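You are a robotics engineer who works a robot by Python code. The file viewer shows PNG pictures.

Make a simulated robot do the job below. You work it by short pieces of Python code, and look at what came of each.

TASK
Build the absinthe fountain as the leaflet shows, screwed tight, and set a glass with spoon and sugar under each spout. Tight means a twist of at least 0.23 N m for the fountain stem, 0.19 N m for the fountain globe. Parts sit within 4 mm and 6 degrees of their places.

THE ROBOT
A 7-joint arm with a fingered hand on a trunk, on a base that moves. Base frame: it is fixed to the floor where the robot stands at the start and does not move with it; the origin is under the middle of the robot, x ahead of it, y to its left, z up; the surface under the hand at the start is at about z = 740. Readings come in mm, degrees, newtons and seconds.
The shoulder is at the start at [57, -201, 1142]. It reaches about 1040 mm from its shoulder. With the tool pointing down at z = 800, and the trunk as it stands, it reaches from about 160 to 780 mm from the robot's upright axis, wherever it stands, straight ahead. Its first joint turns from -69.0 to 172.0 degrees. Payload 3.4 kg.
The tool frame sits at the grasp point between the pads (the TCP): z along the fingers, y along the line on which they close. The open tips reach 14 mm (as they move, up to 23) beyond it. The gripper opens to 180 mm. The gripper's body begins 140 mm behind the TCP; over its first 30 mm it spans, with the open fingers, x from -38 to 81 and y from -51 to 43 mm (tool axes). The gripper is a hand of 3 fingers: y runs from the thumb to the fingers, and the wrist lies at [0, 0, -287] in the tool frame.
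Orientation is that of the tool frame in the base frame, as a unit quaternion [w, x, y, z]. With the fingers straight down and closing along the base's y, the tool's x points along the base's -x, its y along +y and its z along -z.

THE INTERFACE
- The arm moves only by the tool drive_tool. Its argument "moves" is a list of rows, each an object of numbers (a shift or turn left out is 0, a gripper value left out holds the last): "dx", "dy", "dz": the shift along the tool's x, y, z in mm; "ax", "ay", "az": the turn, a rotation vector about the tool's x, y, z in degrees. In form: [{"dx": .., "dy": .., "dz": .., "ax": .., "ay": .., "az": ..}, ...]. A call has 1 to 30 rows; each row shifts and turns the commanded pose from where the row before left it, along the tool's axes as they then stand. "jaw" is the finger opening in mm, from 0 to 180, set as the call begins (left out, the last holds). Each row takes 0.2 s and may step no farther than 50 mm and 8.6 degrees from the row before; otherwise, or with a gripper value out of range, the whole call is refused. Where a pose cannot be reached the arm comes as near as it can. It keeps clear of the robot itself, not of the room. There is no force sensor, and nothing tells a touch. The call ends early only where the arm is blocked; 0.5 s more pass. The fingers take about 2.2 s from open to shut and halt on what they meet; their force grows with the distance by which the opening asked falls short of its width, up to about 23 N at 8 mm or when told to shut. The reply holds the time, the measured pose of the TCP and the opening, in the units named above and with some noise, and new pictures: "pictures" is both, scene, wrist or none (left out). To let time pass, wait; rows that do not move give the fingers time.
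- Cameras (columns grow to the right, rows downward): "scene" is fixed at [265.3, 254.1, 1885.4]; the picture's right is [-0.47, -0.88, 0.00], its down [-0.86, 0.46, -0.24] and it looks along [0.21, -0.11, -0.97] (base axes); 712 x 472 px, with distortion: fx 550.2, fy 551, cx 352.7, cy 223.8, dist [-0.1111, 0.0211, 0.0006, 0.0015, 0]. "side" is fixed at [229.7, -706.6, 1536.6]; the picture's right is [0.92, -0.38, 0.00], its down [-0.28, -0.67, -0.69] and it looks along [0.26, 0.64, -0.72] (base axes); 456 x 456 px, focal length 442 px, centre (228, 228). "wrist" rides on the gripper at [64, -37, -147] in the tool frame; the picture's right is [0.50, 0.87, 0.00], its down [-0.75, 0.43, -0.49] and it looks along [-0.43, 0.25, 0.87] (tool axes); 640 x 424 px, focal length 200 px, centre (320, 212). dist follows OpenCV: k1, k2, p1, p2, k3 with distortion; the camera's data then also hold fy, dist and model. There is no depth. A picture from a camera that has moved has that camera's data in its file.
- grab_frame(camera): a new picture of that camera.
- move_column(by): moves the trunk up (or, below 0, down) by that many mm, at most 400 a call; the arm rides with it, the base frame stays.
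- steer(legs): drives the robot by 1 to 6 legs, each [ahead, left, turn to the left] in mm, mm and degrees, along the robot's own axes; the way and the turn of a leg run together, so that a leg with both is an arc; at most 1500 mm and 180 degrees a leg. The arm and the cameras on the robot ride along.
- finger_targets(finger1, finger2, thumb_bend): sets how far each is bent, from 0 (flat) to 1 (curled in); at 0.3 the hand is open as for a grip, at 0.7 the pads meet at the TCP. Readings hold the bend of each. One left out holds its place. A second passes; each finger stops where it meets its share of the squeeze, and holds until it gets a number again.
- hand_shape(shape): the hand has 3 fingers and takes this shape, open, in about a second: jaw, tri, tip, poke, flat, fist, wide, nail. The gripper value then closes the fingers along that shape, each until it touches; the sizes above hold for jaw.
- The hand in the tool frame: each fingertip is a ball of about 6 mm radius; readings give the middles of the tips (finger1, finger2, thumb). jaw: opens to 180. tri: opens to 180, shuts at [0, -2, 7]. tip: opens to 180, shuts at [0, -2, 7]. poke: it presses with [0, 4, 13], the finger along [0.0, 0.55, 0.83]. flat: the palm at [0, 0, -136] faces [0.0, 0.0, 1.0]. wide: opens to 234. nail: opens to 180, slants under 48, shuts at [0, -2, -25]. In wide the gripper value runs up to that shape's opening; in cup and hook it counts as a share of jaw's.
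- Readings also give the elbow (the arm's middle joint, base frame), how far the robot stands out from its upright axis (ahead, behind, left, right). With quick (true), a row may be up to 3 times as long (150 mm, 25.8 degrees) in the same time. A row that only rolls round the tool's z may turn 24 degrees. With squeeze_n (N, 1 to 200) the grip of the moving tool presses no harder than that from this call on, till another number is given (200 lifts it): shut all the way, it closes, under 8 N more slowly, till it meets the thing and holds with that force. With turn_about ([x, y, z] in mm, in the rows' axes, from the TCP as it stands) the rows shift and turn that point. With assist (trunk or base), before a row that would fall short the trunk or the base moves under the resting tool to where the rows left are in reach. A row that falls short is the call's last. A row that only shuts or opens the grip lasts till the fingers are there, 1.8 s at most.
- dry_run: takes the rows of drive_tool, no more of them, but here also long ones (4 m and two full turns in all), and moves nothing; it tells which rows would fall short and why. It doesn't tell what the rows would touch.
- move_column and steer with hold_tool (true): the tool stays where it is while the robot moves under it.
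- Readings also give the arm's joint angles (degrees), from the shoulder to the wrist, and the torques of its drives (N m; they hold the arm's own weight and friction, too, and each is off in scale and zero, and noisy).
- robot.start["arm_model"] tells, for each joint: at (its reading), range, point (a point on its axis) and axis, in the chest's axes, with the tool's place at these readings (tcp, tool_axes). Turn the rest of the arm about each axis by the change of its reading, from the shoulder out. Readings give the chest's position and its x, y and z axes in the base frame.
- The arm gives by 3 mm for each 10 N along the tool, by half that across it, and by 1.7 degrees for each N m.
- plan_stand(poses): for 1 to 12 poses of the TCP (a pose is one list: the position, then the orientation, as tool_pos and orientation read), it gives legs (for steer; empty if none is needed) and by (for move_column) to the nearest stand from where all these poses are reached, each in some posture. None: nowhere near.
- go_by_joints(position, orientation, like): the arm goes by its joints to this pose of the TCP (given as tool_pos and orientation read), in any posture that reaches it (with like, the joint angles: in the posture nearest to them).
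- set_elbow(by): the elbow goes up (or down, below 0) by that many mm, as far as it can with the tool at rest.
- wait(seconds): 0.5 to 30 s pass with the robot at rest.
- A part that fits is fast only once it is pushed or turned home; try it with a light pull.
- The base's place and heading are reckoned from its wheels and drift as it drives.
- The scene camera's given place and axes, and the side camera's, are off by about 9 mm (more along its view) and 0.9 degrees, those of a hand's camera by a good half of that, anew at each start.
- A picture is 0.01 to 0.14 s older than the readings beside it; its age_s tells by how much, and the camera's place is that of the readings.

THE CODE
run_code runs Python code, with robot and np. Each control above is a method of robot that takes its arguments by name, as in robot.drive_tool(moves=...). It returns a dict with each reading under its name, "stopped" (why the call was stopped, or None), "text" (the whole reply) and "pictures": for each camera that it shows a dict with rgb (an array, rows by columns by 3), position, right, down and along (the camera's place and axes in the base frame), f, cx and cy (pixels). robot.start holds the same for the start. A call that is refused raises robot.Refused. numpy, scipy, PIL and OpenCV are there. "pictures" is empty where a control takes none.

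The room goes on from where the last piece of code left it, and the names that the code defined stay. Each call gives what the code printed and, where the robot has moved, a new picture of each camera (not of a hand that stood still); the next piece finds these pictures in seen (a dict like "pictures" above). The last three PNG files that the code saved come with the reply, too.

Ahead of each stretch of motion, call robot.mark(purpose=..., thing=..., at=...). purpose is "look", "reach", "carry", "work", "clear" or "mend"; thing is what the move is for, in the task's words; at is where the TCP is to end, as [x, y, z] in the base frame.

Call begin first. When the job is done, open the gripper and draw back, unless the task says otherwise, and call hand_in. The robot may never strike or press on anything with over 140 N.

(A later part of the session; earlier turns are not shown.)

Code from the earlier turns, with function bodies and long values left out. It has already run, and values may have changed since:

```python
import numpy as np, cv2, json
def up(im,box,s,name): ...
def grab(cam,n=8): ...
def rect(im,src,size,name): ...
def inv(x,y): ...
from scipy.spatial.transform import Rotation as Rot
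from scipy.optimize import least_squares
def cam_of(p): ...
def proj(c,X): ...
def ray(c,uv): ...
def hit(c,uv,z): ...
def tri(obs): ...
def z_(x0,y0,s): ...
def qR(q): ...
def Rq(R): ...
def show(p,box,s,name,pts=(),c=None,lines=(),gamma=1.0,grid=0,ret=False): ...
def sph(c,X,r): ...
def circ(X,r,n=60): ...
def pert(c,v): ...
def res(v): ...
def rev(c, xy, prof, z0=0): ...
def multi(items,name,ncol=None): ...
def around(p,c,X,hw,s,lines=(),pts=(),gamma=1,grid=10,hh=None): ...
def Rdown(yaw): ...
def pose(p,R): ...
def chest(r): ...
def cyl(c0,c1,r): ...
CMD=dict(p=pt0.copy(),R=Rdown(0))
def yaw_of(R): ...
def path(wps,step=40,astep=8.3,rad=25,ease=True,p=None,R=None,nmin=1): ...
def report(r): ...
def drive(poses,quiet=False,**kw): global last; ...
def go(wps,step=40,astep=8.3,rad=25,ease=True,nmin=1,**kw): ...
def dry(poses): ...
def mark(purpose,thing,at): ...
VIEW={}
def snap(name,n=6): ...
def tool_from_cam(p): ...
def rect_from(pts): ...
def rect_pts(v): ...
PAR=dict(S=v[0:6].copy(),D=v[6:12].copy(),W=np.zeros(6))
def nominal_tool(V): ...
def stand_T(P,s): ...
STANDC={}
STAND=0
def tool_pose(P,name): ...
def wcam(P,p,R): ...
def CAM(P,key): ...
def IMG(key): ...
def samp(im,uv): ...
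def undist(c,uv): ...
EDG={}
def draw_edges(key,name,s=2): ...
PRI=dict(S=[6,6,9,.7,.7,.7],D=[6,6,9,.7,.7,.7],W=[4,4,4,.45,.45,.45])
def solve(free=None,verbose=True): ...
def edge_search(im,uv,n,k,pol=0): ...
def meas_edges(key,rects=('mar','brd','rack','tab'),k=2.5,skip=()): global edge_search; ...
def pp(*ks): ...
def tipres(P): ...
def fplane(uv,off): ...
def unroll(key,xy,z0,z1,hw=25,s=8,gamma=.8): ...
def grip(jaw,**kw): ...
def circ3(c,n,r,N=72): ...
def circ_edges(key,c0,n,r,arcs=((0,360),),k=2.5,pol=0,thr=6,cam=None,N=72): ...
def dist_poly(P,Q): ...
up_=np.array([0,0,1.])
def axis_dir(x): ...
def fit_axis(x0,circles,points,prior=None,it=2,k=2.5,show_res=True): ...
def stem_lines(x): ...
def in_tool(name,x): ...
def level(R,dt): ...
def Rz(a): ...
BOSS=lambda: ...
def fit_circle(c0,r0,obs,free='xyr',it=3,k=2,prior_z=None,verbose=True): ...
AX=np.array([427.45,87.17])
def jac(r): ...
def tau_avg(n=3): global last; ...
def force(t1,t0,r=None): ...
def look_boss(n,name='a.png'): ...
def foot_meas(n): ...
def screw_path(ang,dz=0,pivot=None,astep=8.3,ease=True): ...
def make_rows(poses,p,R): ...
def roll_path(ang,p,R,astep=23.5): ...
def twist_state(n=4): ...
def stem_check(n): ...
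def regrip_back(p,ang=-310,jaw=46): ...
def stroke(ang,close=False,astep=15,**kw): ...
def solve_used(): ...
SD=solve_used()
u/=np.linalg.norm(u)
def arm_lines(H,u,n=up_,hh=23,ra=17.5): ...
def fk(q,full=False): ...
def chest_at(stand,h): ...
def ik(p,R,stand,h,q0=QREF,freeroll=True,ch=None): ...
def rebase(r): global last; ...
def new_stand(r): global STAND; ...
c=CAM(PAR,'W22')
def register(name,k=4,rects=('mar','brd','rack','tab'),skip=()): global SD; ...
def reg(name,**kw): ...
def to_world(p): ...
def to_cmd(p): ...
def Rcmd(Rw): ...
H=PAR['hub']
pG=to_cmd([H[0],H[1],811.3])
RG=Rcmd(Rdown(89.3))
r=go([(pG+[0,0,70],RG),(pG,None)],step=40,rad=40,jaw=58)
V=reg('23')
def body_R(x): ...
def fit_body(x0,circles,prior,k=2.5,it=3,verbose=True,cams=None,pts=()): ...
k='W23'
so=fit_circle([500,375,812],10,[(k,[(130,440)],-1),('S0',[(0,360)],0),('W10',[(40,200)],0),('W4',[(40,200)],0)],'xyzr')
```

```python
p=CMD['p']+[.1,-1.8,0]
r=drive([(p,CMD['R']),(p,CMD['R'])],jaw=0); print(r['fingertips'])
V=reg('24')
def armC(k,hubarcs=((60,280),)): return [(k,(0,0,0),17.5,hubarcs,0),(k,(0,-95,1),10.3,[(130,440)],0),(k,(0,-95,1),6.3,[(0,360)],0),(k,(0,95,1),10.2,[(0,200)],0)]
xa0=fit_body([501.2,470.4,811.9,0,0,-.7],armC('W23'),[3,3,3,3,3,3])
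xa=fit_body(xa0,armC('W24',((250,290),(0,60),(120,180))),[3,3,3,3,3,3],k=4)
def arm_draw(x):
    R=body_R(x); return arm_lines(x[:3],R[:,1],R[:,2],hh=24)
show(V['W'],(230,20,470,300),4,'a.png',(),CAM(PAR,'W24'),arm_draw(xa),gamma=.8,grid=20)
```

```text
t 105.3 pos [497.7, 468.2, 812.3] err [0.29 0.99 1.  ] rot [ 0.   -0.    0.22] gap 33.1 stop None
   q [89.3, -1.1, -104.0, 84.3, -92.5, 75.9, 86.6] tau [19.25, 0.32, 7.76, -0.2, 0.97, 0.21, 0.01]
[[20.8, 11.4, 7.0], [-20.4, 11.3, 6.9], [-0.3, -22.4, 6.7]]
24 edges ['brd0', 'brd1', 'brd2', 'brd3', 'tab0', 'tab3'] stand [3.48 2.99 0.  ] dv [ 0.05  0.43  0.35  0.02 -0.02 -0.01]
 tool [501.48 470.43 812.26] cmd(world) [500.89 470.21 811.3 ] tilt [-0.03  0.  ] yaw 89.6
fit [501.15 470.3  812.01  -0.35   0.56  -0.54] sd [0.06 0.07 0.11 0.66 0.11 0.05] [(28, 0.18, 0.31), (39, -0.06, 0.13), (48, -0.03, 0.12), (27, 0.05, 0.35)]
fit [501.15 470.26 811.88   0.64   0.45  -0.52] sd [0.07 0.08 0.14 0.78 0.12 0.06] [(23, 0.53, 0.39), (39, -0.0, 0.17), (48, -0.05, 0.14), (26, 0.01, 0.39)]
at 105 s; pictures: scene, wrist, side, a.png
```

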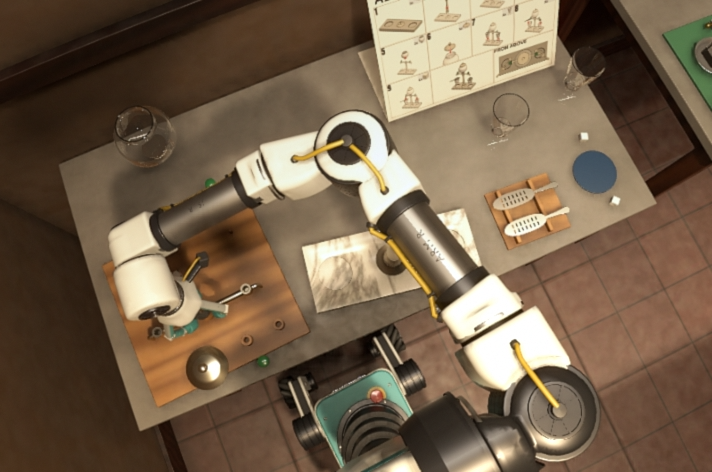

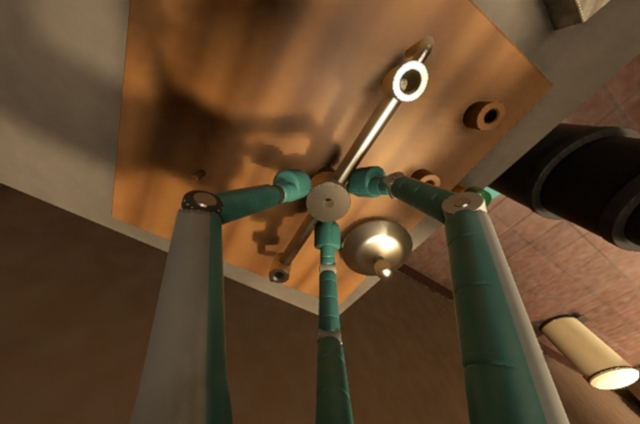

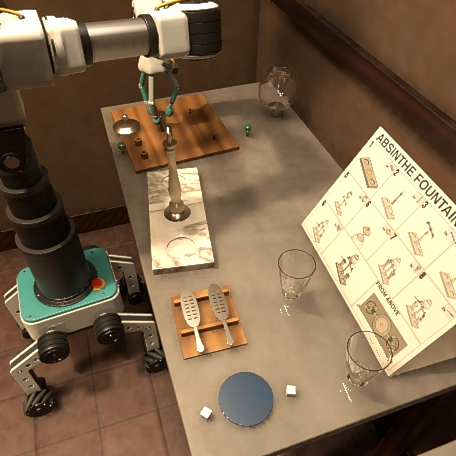

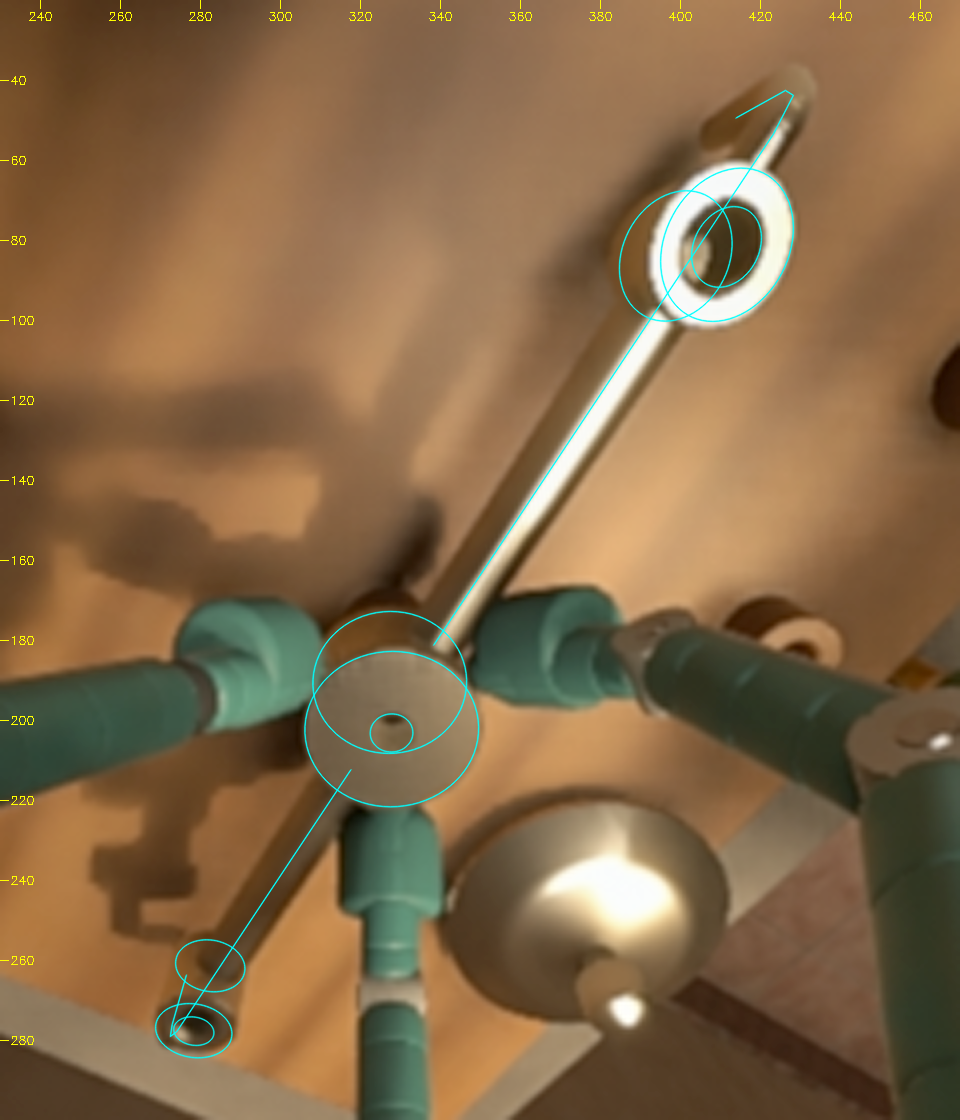

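```python
c=fit_circle([*AX,974],16,[('W21',[(0,60),(120,360)],0),('S22',[(0,360)],0)],'xyz')
print(tri([(CAM(PAR,'W21'),np.array([326.5,187.])),(CAM(PAR,'D22'),proj(CAM(PAR,'D22'),[*AX,1016.7])[0])]))
AX=np.array(fit_circle([*AX,763],33.5,[('S1',[(0,360)],1),('W4',[(130,410)],1),('D4',[(-30,210)],1),('W12',[(130,410)],1),('W11',[(130,410)],1)],'xyzr')[:2])
YM=PAR['mar'][2]
pW=np.array([*AX,1049.5]); pP=to_cmd(pW)-[.3,.2,.6]; RP=Rcmd(Rdown(YM+90-.1))
p0=CMD['p']
ps=path([(p0+[0,0,30],None)],step=10)+path([(p0+[0,-15,170],None),(to_cmd([*(AX+[40,200]),1085]),RP),(pP+[0,0,35],None),(pP,None)],p=p0+[0,0,30],step=42,rad=45)
print(len(ps)); d=dry(ps)
multi([around(VIEW['22']['D'],CAM(PAR,'D22'),[*AX,990],15,14,[circ([*AX,974],16),circ([*AX,1016.7],3.5)],hh=22),around(VIEW['22']['S'],CAM(PAR,'S22'),[*AX,990],18,14,[circ([*AX,974],16),circ([*AX,1016.7],3.5)],hh=22),around(VIEW['21']['W'],CAM(PAR,'W21'),[*AX,990],18,14,[circ([*AX,974],16),circ([*AX,1016.7],3.5)],hh=22)],'a.png')
```

```text
[427.77  86.63 975.    16.  ] sd [0.06 0.07 0.24] [(60, 0.21, 0.39), (59, -0.07, 0.33)]
(array([ 427.54,   86.86, 1016.8 ]), array([0.02, 0.04, 0.08, 0.03]))
[427.77  86.55 762.91  33.52] sd [0.05 0.04 0.16 0.03] [(72, 0.04, 0.12), (54, -0.03, 0.18), (52, 0.02, 0.13), (55, -0.01, 0.12), (55, 0.0, 0.12)]
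20
every row is in reach
fingertips at the last pose, as now bent (base frame): [[407.0, 66.0, 1043.0], [417.0, 106.0, 1043.0], [445.0, 78.0, 1043.0]]
at 105 s; pictures: scene, wrist, side, a.png
```

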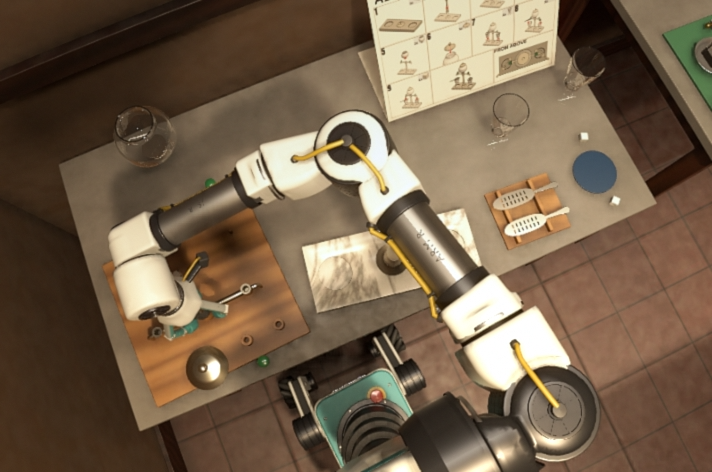

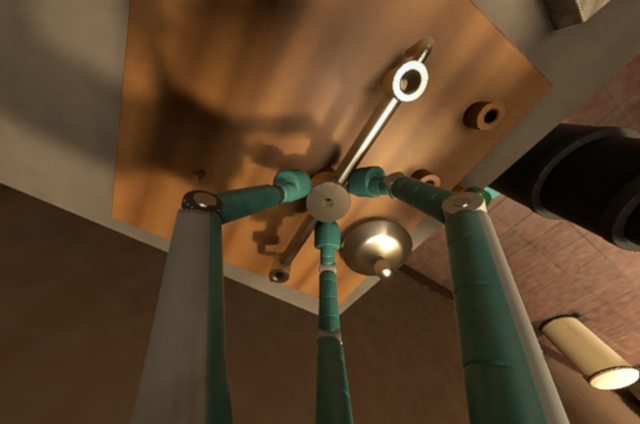

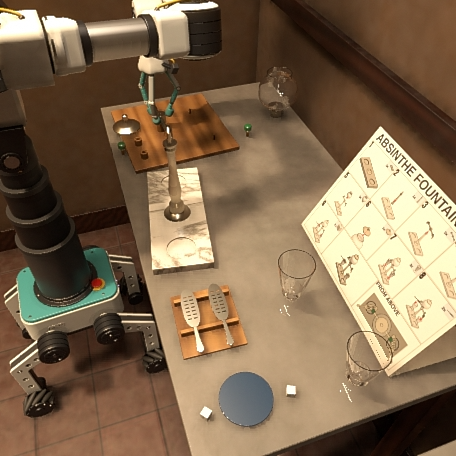

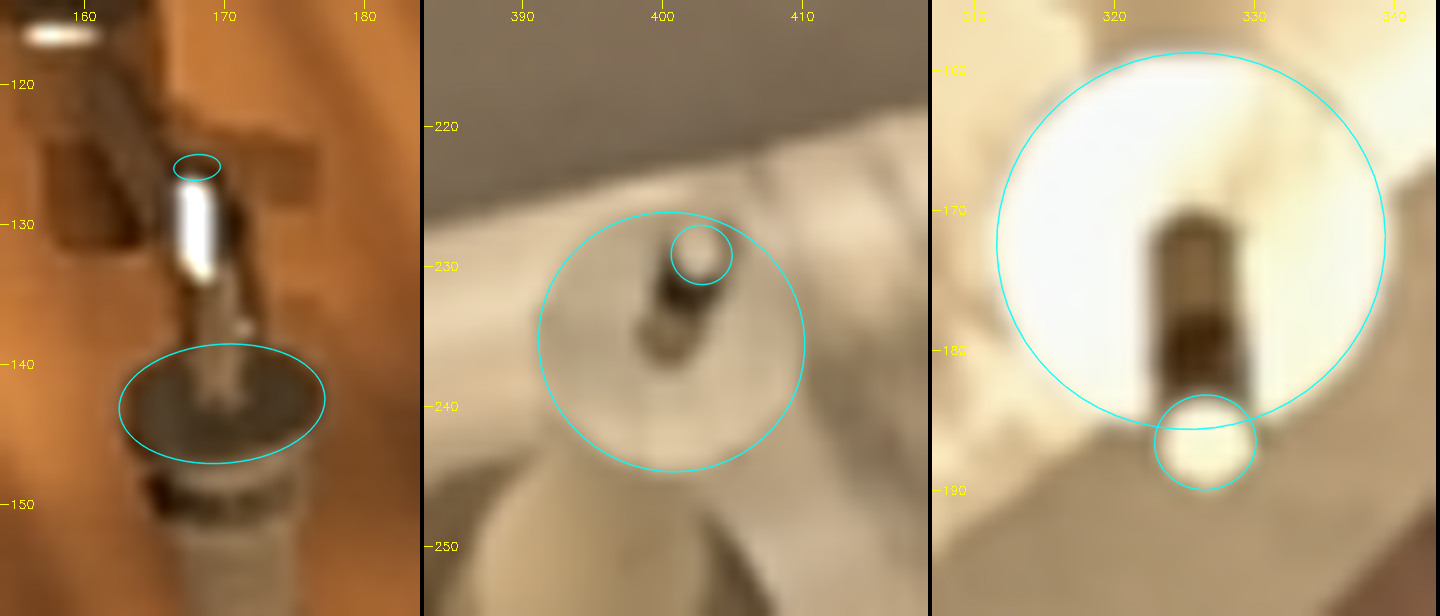

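```python
p24,R24=tool_pose(PAR,'24'); Ht=R24.T@(xa[:3]-p24); Hyaw=xa[5]-yaw_of(R24)
mark('carry','spout arm',pP)
r=drive(ps); print(r['fingertips'],r['elbow'])
V=reg('25'); p,R=tool_pose(PAR,'25')
xb=fit_body(np.r_[p+R@Ht,0,0,yaw_of(R)+Hyaw],armC('W25',((250,290),(0,60),(120,180))),[3,3,3,3,3,3],k=4)
SL=[circ([*AX,974.5],16),circ([*AX,1016.7],3.5),circ([*AX,763],33.5)]
show(V['W'],(230,20,470,300),4,'a.png',(),CAM(PAR,'W25'),arm_draw(xb)+SL,gamma=.8,grid=20)
multi([around(V['D'],CAM(PAR,'D25'),[*AX,1020],35,10,arm_draw(xb)+SL,hh=55),around(V['D'],CAM(PAR,'D25'),[*AX,1020],35,10,hh=55)],'b.png')
```

```text
t 110.3 pos [425.0, 80.6, 1051.8] err [ 1.02 -2.76  2.9 ] rot [-0.25 -0.05  0.02] gap 31.8 stop None
   q [108.9, 63.6, -86.3, 128.4, -73.4, 100.0, 80.1] tau [12.1, -1.53, 7.13, -2.56, 1.08, 0.07, -0.1]
[[19.4, 11.5, 7.2], [-17.6, 10.9, 7.3], [0.1, -17.9, 5.5]] [315.6, -246.6, 1275.4]
25 edges ['mar1', 'mar2', 'mar3', 'brd0', 'brd1', 'brd3', 'rack3', 'tab0', 'tab2', 'tab3'] stand [ 3.17  3.3  -0.03] dv [-0.71  0.3   0.59 -0.01  0.11  0.01]
 tool [ 427.41   83.71 1051.58] cmd(world) [ 427.06   86.51 1048.9 ] tilt [-0.16 -0.27] yaw 76.4
fit [ 425.5    83.6  1051.75   -2.2     0.04  -13.6 ] sd [0.09 0.07 0.15 0.7  0.24 0.06] [(21, 0.26, 0.43), (40, -0.12, 0.23), (48, 0.01, 0.18), (23, -0.15, 0.39)]
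at 110 s; pictures: scene, wrist, side, a.png, b.png
```

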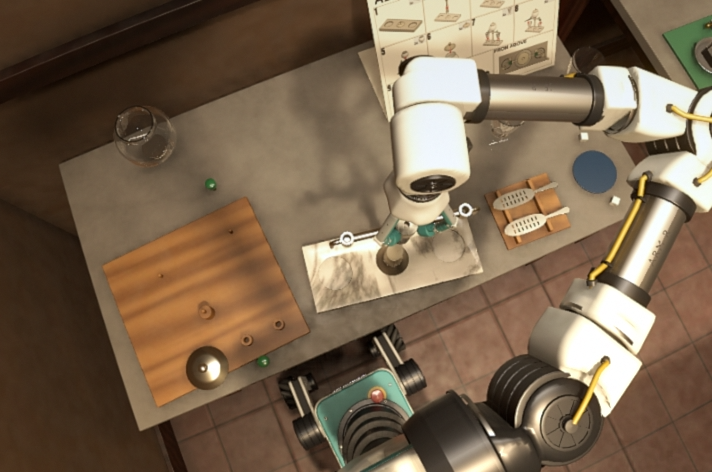

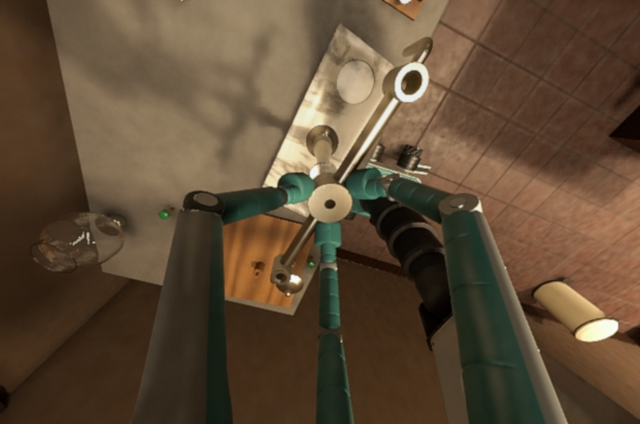

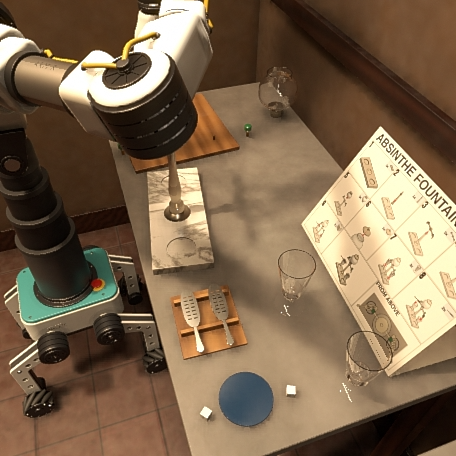

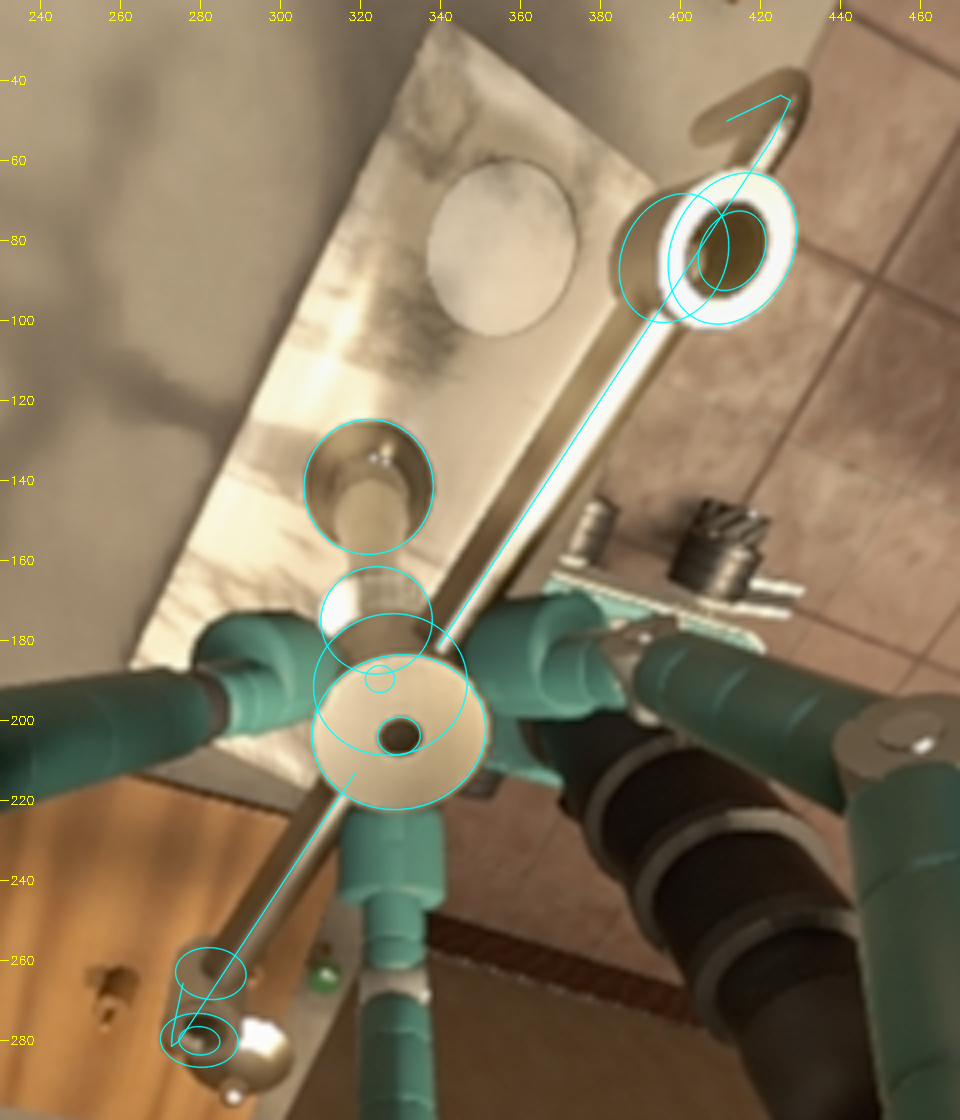

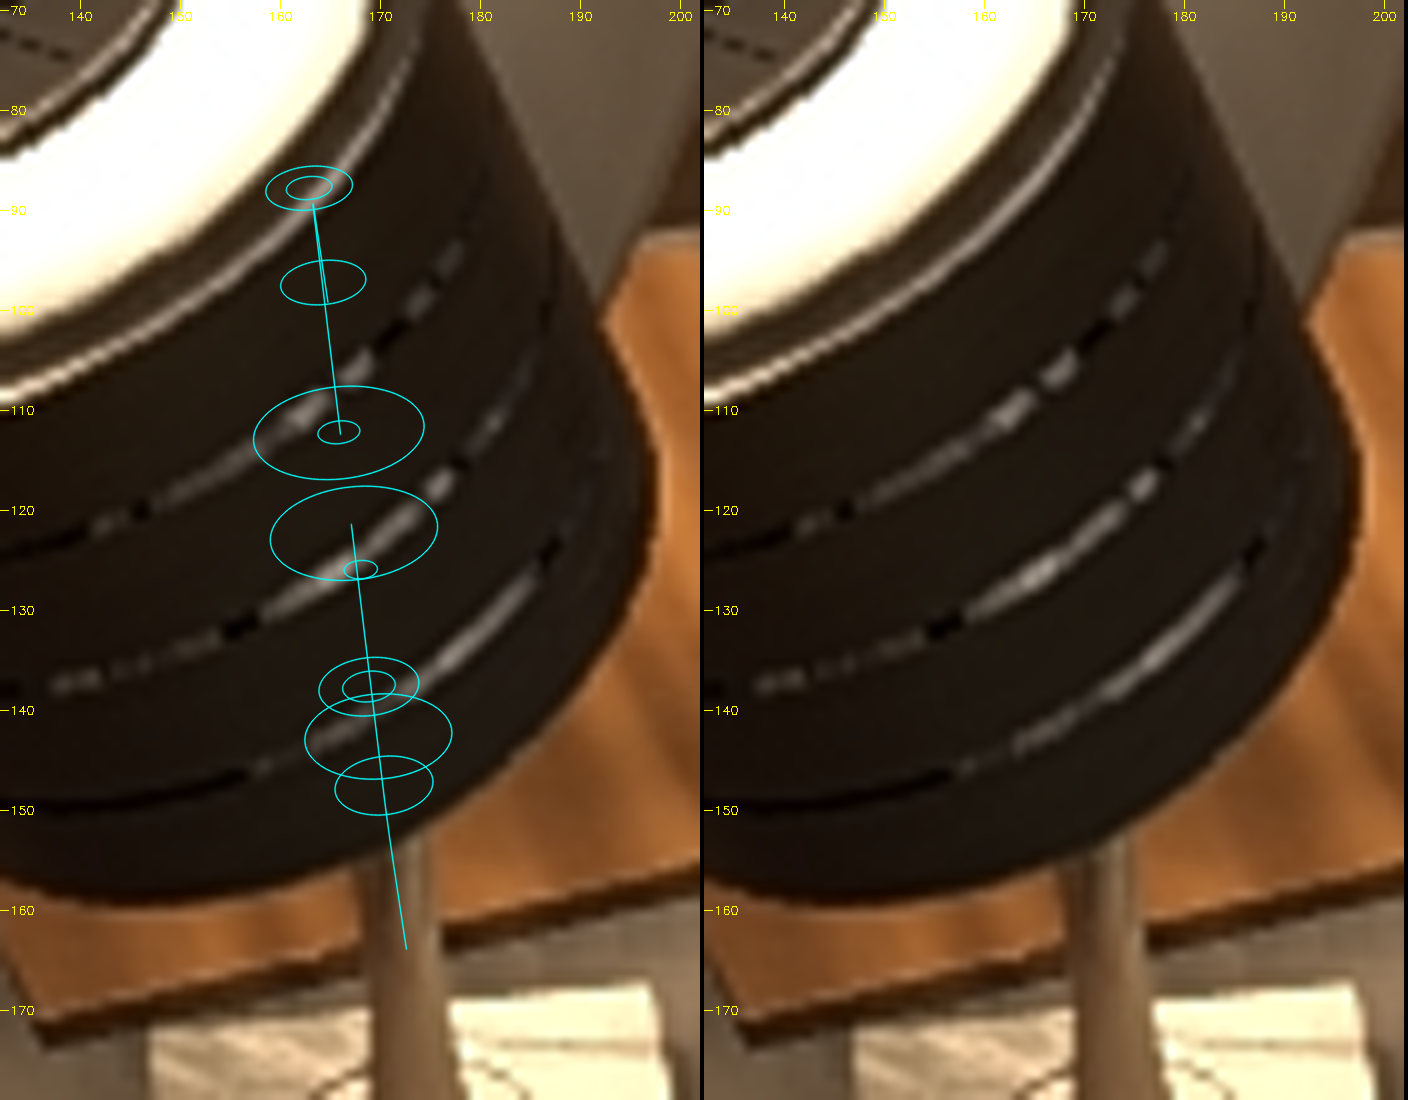

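```python
multi([show(VIEW[n]['W'],(380,30,440,110),11,None,ret=True,grid=10,gamma=.75) for n in('24','25')],'a.png')
multi([show(VIEW[n]['W'],(298,155,358,230),11,None,ret=True,grid=10,gamma=.75) for n in('24','25')],'b.png')
multi([show(VIEW[n]['W'],(260,245,300,295),12,None,ret=True,grid=10,gamma=.7) for n in('24','25')]+[around(V['S'],CAM(PAR,'S25'),xb[:3],80,4,arm_draw(xb),hh=40)],'c.png')
```

```text
at 110 s; pictures: a.png, b.png, c.png
```

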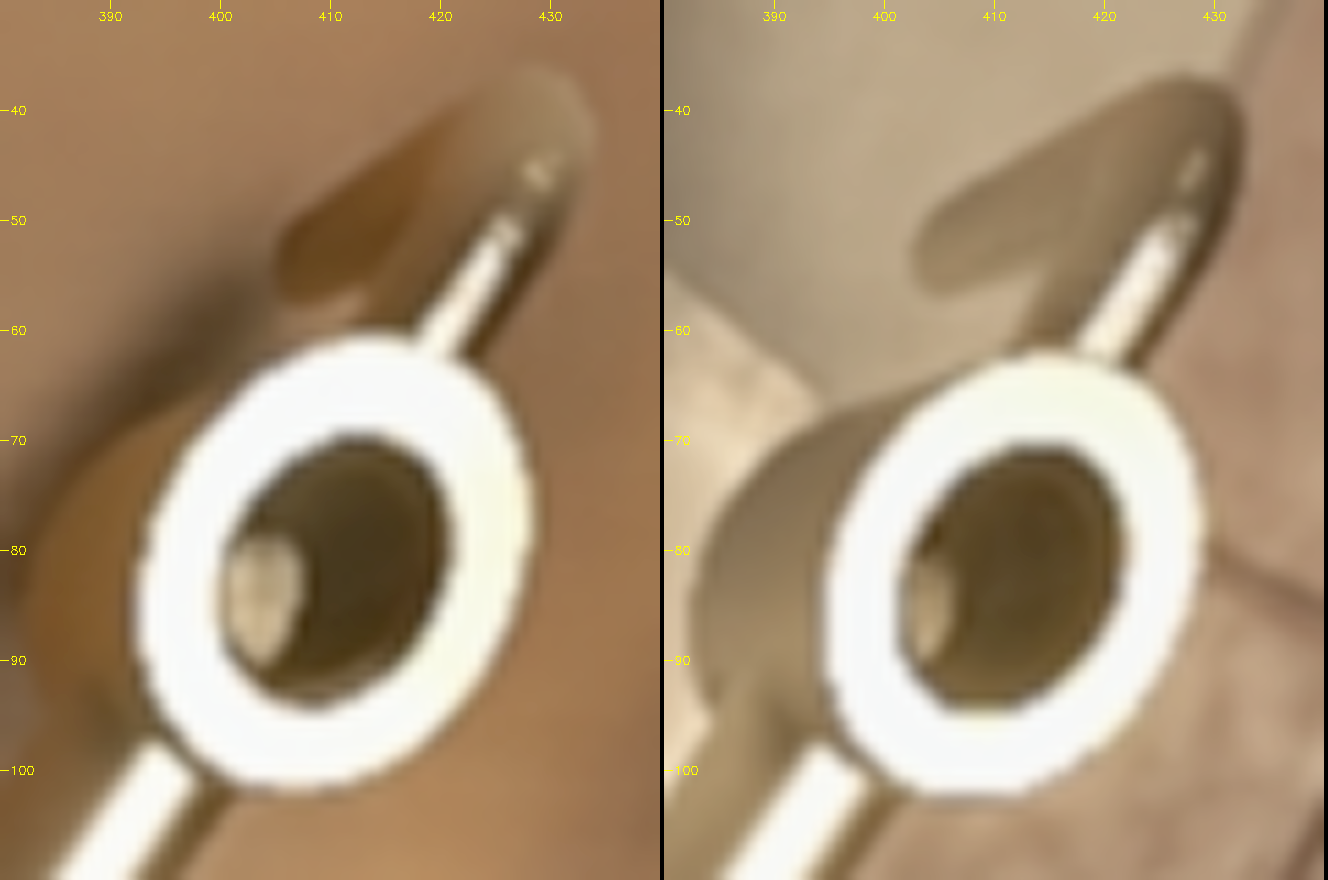

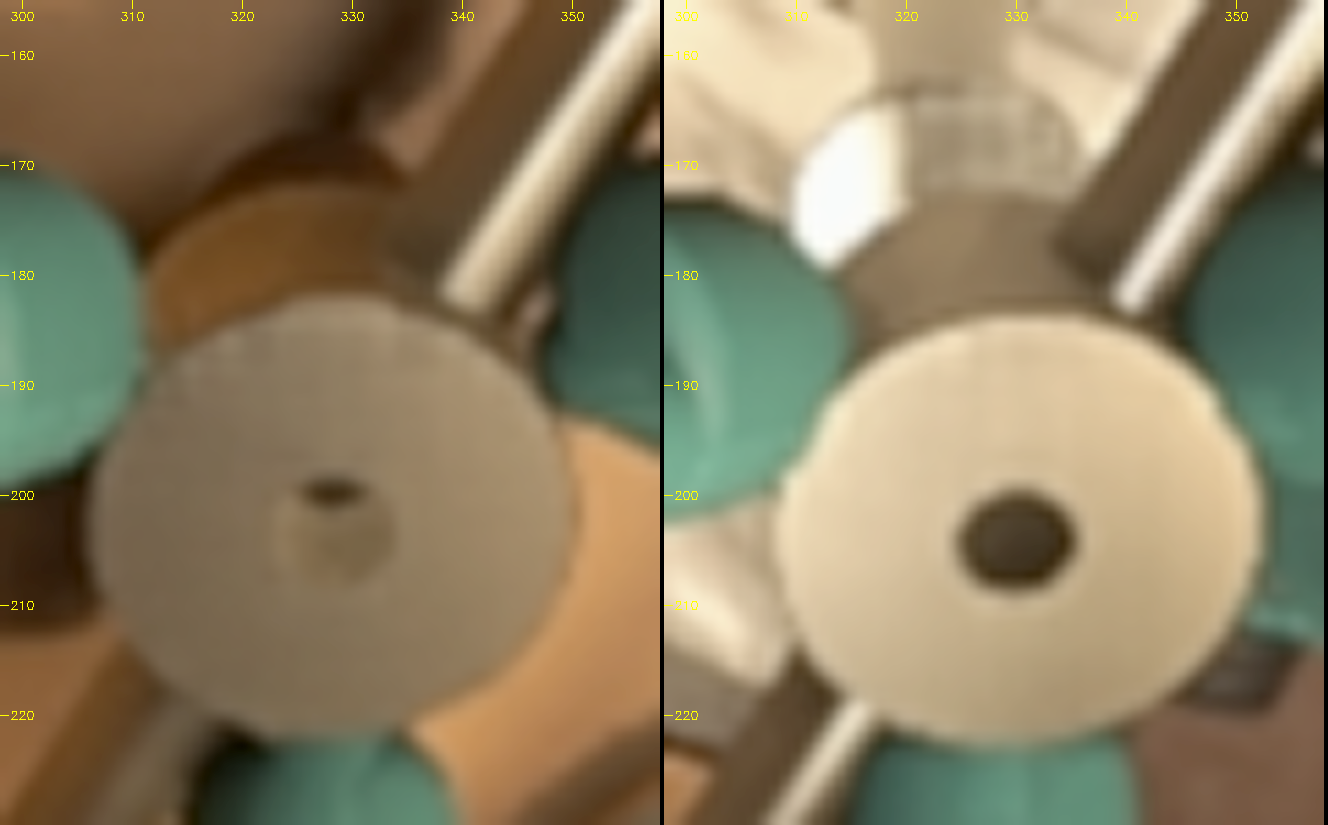

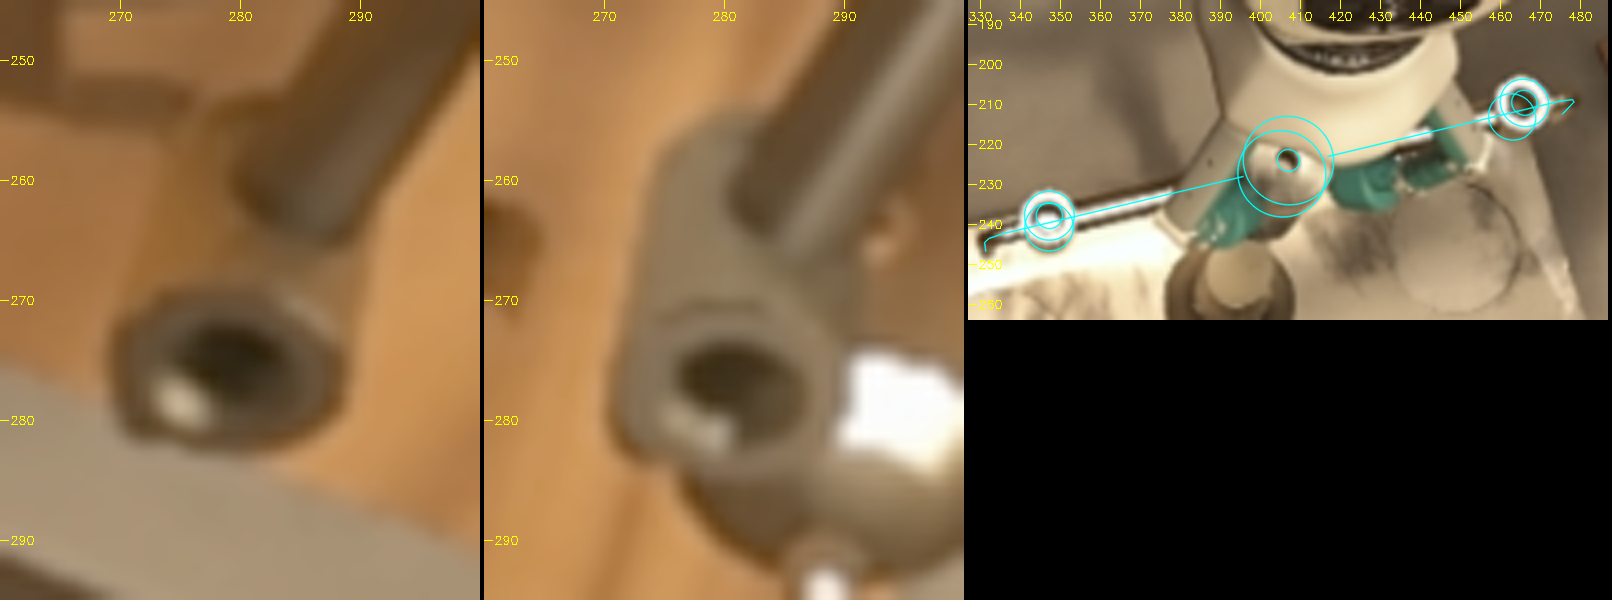

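```python
xr=fit_body([501.15,470.3,811.9,0,0,-.54],armC('W24',((250,290),(0,60),(120,180))),[3,3,3,.001,.001,3])
tipL=body_R(xr).T@(hit(CAM(PAR,'W24'),np.array([408.4,53.9]),xr[2]-45)-xr[:3]); print(tipL)
def armC2(k): return [(k,(0,0,0),17.5,((240,300),(-20,150)),0),(k,(0,-95,1),10.3,[(130,440)],0),(k,(0,-95,1),6.3,[(0,360)],0),(k,(0,0,0),4.3,[(0,360)],1)]
xb=fit_body(xb,armC2('W25')+[('W25',(0,95,1),6.3,[(180,360)],1),('S25',(0,95,1),10.3,[(0,360)],-1),('S25',(0,-95,1),10.3,[(0,360)],-1)],[3,3,3,5,3,3],pts=[('W25',tipL,np.array([405.9,53.0]))]*4)
col=fit_circle([*AX,974.5],16,[('W25',[(160,330)],0)],'xy'); bs=fit_circle([*AX,762.9],33.5,[('W25',[(130,410)],1)],'xy')
R=body_R(xb); print('hub bottom',xb[:3]-24*R[:,2],'axis',AX)
```

```text
fit [501.08 470.03 811.77   0.     0.    -0.63] sd [0.07 0.05 0.14 0.   0.   0.05] [(23, 0.6, 0.35), (39, 0.15, 0.16), (48, 0.04, 0.15), (28, -0.2, 0.39)]
[   0.25 -119.07  -45.  ]
fit [ 425.3    83.73 1051.69   -3.29    0.53  -13.4 ] sd [0.05 0.04 0.1  0.16 0.07 0.04] [(30, 0.46, 0.18), (40, -0.1, 0.25), (48, 0.01, 0.18), (48, -0.04, 0.13), (21, 0.24, 0.43), (48, 0.09, 0.44), (48, 0.2, 0.2), (2, 0.09, 0.03), (2, 0.09, 0.03), (2, 0.09, 0.03), (2, 0.09, 0.03)]
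[427.78  85.97 974.5   16.  ] sd [0.15 0.15] [(31, 0.01, 0.54)]
[427.64  86.65 762.9   33.5 ] sd [0.1  0.12] [(55, -0.01, 0.11)]
hub bottom [ 426.68   83.51 1027.73] axis [427.77  86.55]
at 110 s; pictures: none, as the robot has not moved
```

```python
def correct(name,x,xt):
    """commanded pose that moves a held body from measured pose x to target xt (world)"""
    p,R=tool_pose(PAR,name); Rb,Rt_=body_R(x),body_R(xt); D=Rt_@Rb.T
    pn=np.array(xt[:3])+D@(p-x[:3]); Rs=stand_T(PAR,STAND)[0]; c=VIEW[name]['cmd']
    return c['p']+Rs.T@(pn-p),Rs.T@D@Rs@c['R']
xt=np.array([427.75,86.4,1044,0,0,YM]); p1,R1=correct('25',xb,xt); print(p1-CMD['p'])
r=go([(p1,R1)],step=4,astep=1.5); tau0=np.array(r['joint torques'])
V=reg('26'); 
def arm_meas(n,x0,tipuv=None):
    k='W'+n; return fit_body(x0,armC2(k)+[(k,(0,95,1),6.3,[(180,360)],1),('S'+n,(0,95,1),10.3,[(0,360)],-1),('S'+n,(0,-95,1),10.3,[(0,360)],-1)],[3,3,3,5,3,3],pts=[(k,tipL,tipuv)]*4 if tipuv is not None else ())
xc=arm_meas('26',xt,np.array([405.9,53.0])); fit_circle([*AX,974.5],16,[('W26',[(160,330)],0)],'xy'); fit_circle([*AX,762.9],33.5,[('W26',[(130,410)],1)],'xy')
show(V['W'],(260,20,450,240),5,'a.png',[xc[:3]+body_R(xc)@tipL],CAM(PAR,'W26'),arm_draw(xc)[:3]+SL,gamma=.8,grid=20)
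```

```text
[ 2.44  2.67 -7.81]
t 111.6 pos [426.0, 85.6, 1042.6] err [-0.42 -0.43  1.51] rot [-0.19 -0.39 -0.23] gap 32.0 stop None
   q [107.2, 62.7, -87.1, 126.4, -72.8, 99.6, 79.4] tau [12.22, -1.16, 6.99, -2.67, 1.22, 0.11, 0.0]
26 edges ['mar0', 'mar1', 'mar2', 'mar3', 'brd0', 'brd1', 'brd3', 'tab0', 'tab2', 'tab3'] stand [ 3.13  3.17 -0.02] dv [-0.13 -0.35  0.42 -0.05  0.05  0.01]
 tool [ 429.45   87.98 1042.55] cmd(world) [ 429.47   89.06 1041.09] tilt [-3.09  0.33] yaw 76.0
fit [ 427.49   87.88 1042.87   -0.09   -0.25  -13.83] sd [0.05 0.04 0.09 0.16 0.07 0.03] [(30, 0.48, 0.21), (39, -0.1, 0.24), (48, 0.01, 0.12), (48, -0.12, 0.17), (22, 0.25, 0.23), (45, -0.07, 0.21), (48, -0.05, 0.13), (2, 0.13, 0.07), (2, 0.13, 0.07), (2, 0.13, 0.07), (2, 0.13, 0.07)]
[427.79  86.28 974.5   16.  ] sd [0.13 0.15] [(32, 0.07, 0.54)]
[427.73  86.73 762.9   33.5 ] sd [0.1  0.11] [(55, 0.01, 0.15)]
at 112 s; pictures: scene, wrist, side, a.png
```

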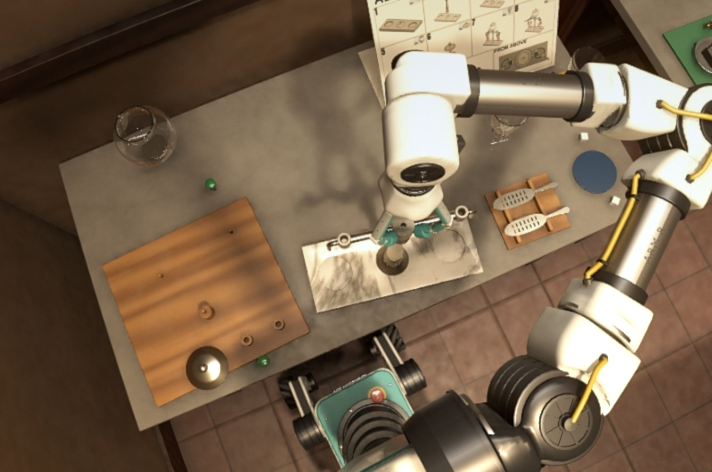

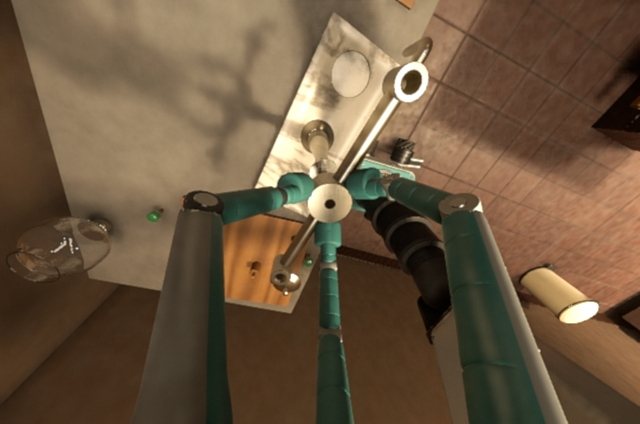

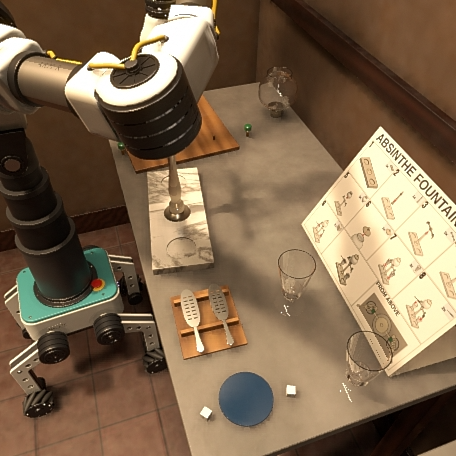

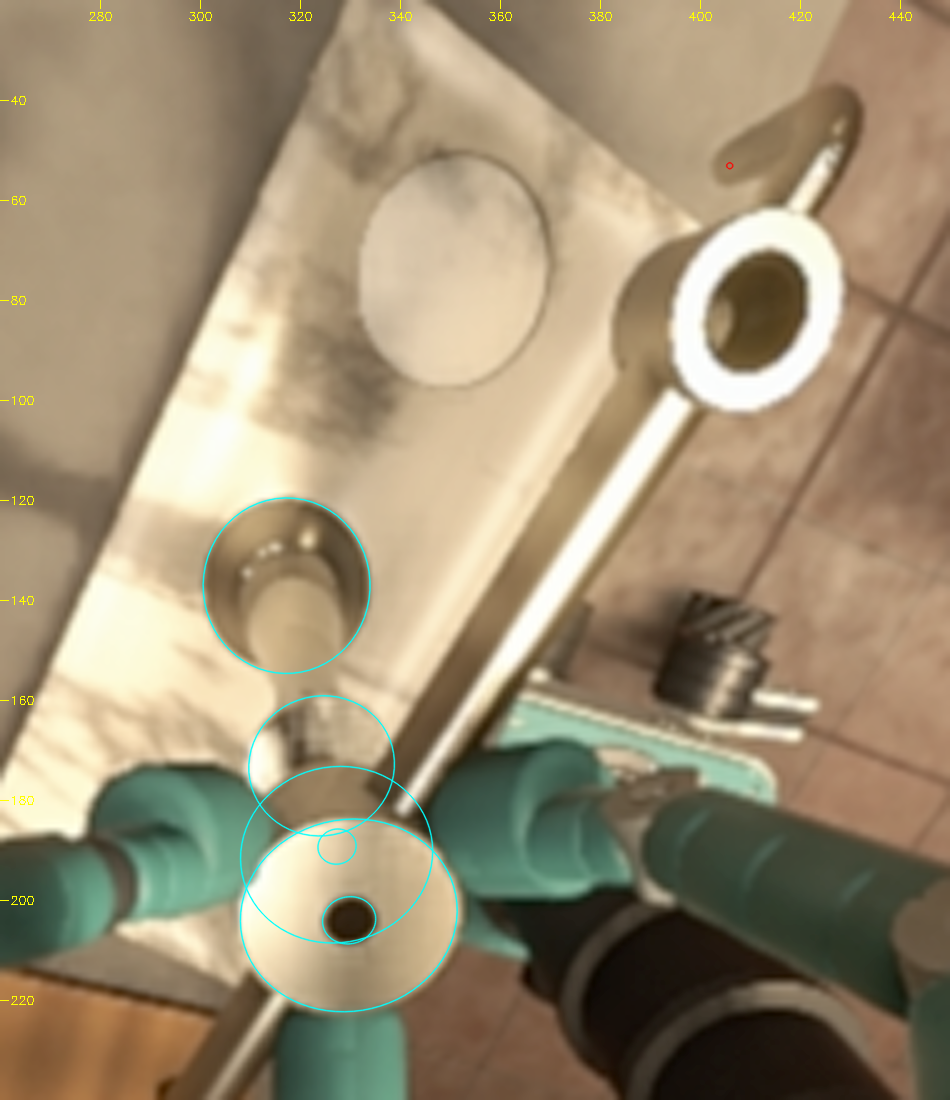

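```python
p=CMD['p']+[.25,-1.4,0]
mark('carry','spout arm',p+[0,0,-44])
r=go([(p+[0,0,-1],None),(p+[0,0,-9],None)],step=2,rad=0); print(force(r['joint torques'],tau0),r['fingertips'])
V=reg('27'); xd=arm_meas('27',xc+[.2,-1.4,-9,0,0,0],np.array([405.9,53.0]))
show(V['W'],(260,20,450,240),5,'a.png',[xd[:3]+body_R(xd)@tipL],CAM(PAR,'W27'),arm_draw(xd)[:3]+SL,gamma=.8,grid=20)
```

```text
t 113.0 pos [425.9, 84.5, 1034.0] err [-0.77 -0.13  1.91] rot [-0.09 -0.32 -0.07] gap 32.0 stop None
   q [106.2, 63.1, -87.5, 126.8, -73.9, 98.8, 79.1] tau [12.24, -0.74, 7.18, -1.89, 1.08, -0.02, 0.06]
[-0.08 -0.4   1.65] [[19.4, 11.5, 7.2], [-17.6, 10.9, 7.3], [0.2, -19.3, 5.5]]
27 edges ['mar0', 'mar1', 'mar2', 'mar3', 'brd0', 'brd1', 'brd3', 'tab0', 'tab2', 'tab3'] stand [ 3.08  3.37 -0.04] dv [-0.18  0.35  0.12 -0.05  0.08 -0.06]
 tool [ 429.2    87.28 1034.02] cmd(world) [ 429.61   87.76 1032.09] tilt [-3.07  0.39] yaw 76.0
fit [ 427.39   87.2  1034.48   -0.1    -0.25  -13.85] sd [0.06 0.04 0.1  0.16 0.07 0.04] [(30, 0.49, 0.26), (39, -0.14, 0.25), (48, 0.01, 0.11), (48, -0.18, 0.27), (21, 0.31, 0.21), (42, -0.05, 0.5), (47, -0.07, 0.35), (2, 0.1, 0.03), (2, 0.1, 0.03), (2, 0.1, 0.03), (2, 0.1, 0.03)]
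at 113 s; pictures: scene, wrist, side, a.png
```

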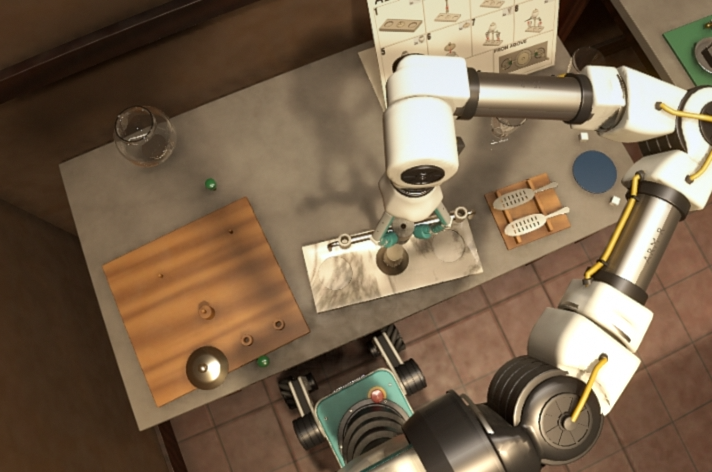

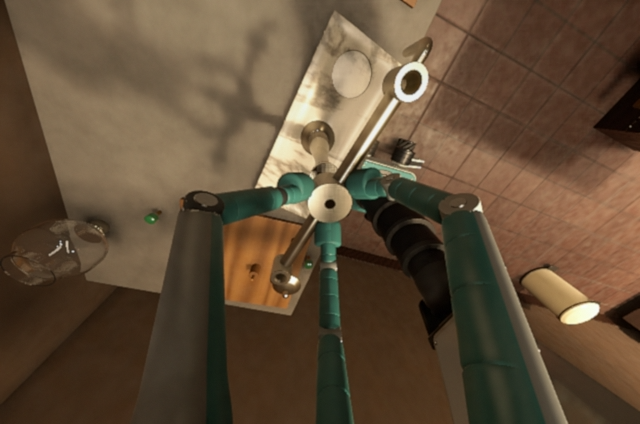

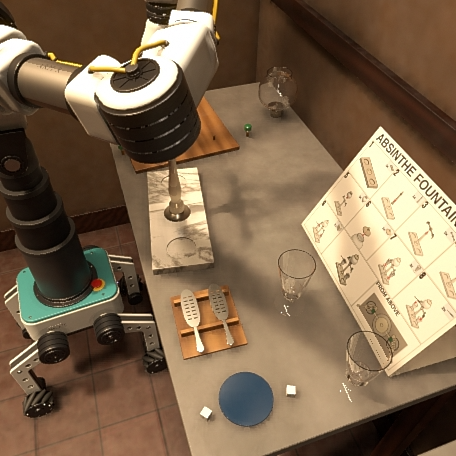

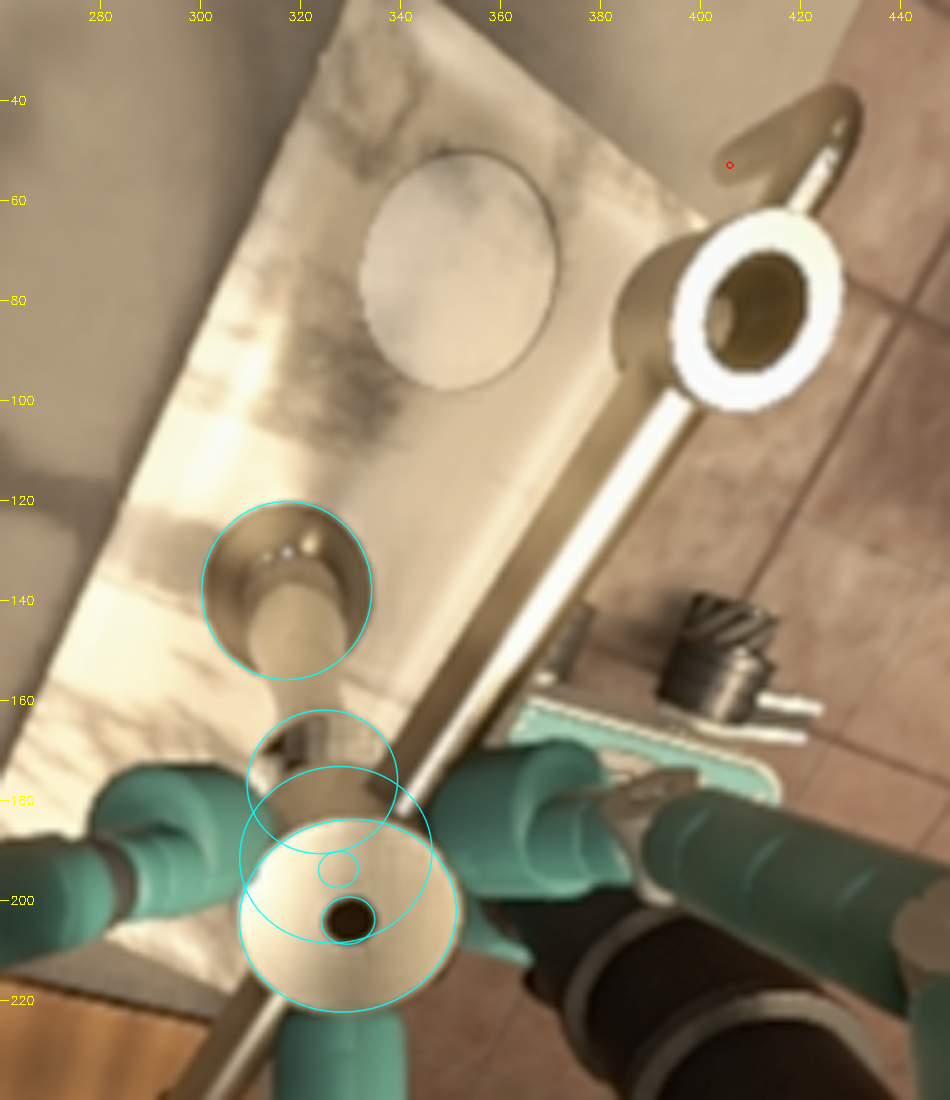

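```python
r=go([(CMD['p']+[.2,-.4,-36],.3)],step=4.5,rad=0); print(force(r['joint torques'],tau0),r['fingertips'])
V=reg('28'); xd=arm_meas('28',xd+[.2,-.4,-35.5,0,0,.3])
show(V['W'],(260,20,450,260),5,'a.png',[xd[:3]+body_R(xd)@tipL],CAM(PAR,'W28'),arm_draw(xd)[:3]+SL,gamma=.8,grid=20)
```

```text
t 115.3 pos [426.7, 84.6, 1000.4] err [-0.17  0.37  4.31] rot [-0.06 -0.16  0.04] gap 31.6 stop None
   q [102.5, 63.7, -89.0, 127.9, -78.1, 96.0, 78.4] tau [9.65, -0.63, 5.55, -1.5, 0.08, 0.01, -0.03]
[-1.03  0.31  9.84] [[19.3, 11.3, 6.6], [-17.6, 10.9, 7.3], [0.2, -19.3, 5.5]]
28 edges ['mar1', 'mar2', 'mar3', 'brd0', 'brd1', 'brd2', 'brd3', 'tab0', 'tab2', 'tab3'] stand [ 3.13  3.31 -0.03] dv [ 0.25  0.06  0.18 -0.03  0.14  0.05]
 tool [ 430.13   87.42 1000.17] cmd(world) [429.9   87.37 996.09] tilt [-3.12  0.36] yaw 76.6
fit [ 428.02   87.42 1000.7     1.66   -0.22  -13.11] sd [0.06 0.04 0.09 0.59 0.17 0.04] [(30, 0.33, 0.25), (40, -0.19, 0.17), (48, -0.07, 0.17), (37, 0.08, 0.34), (21, 0.08, 0.45), (32, -0.3, 0.35), (47, 0.05, 0.34)]
at 115 s; pictures: scene, wrist, side, a.png
```

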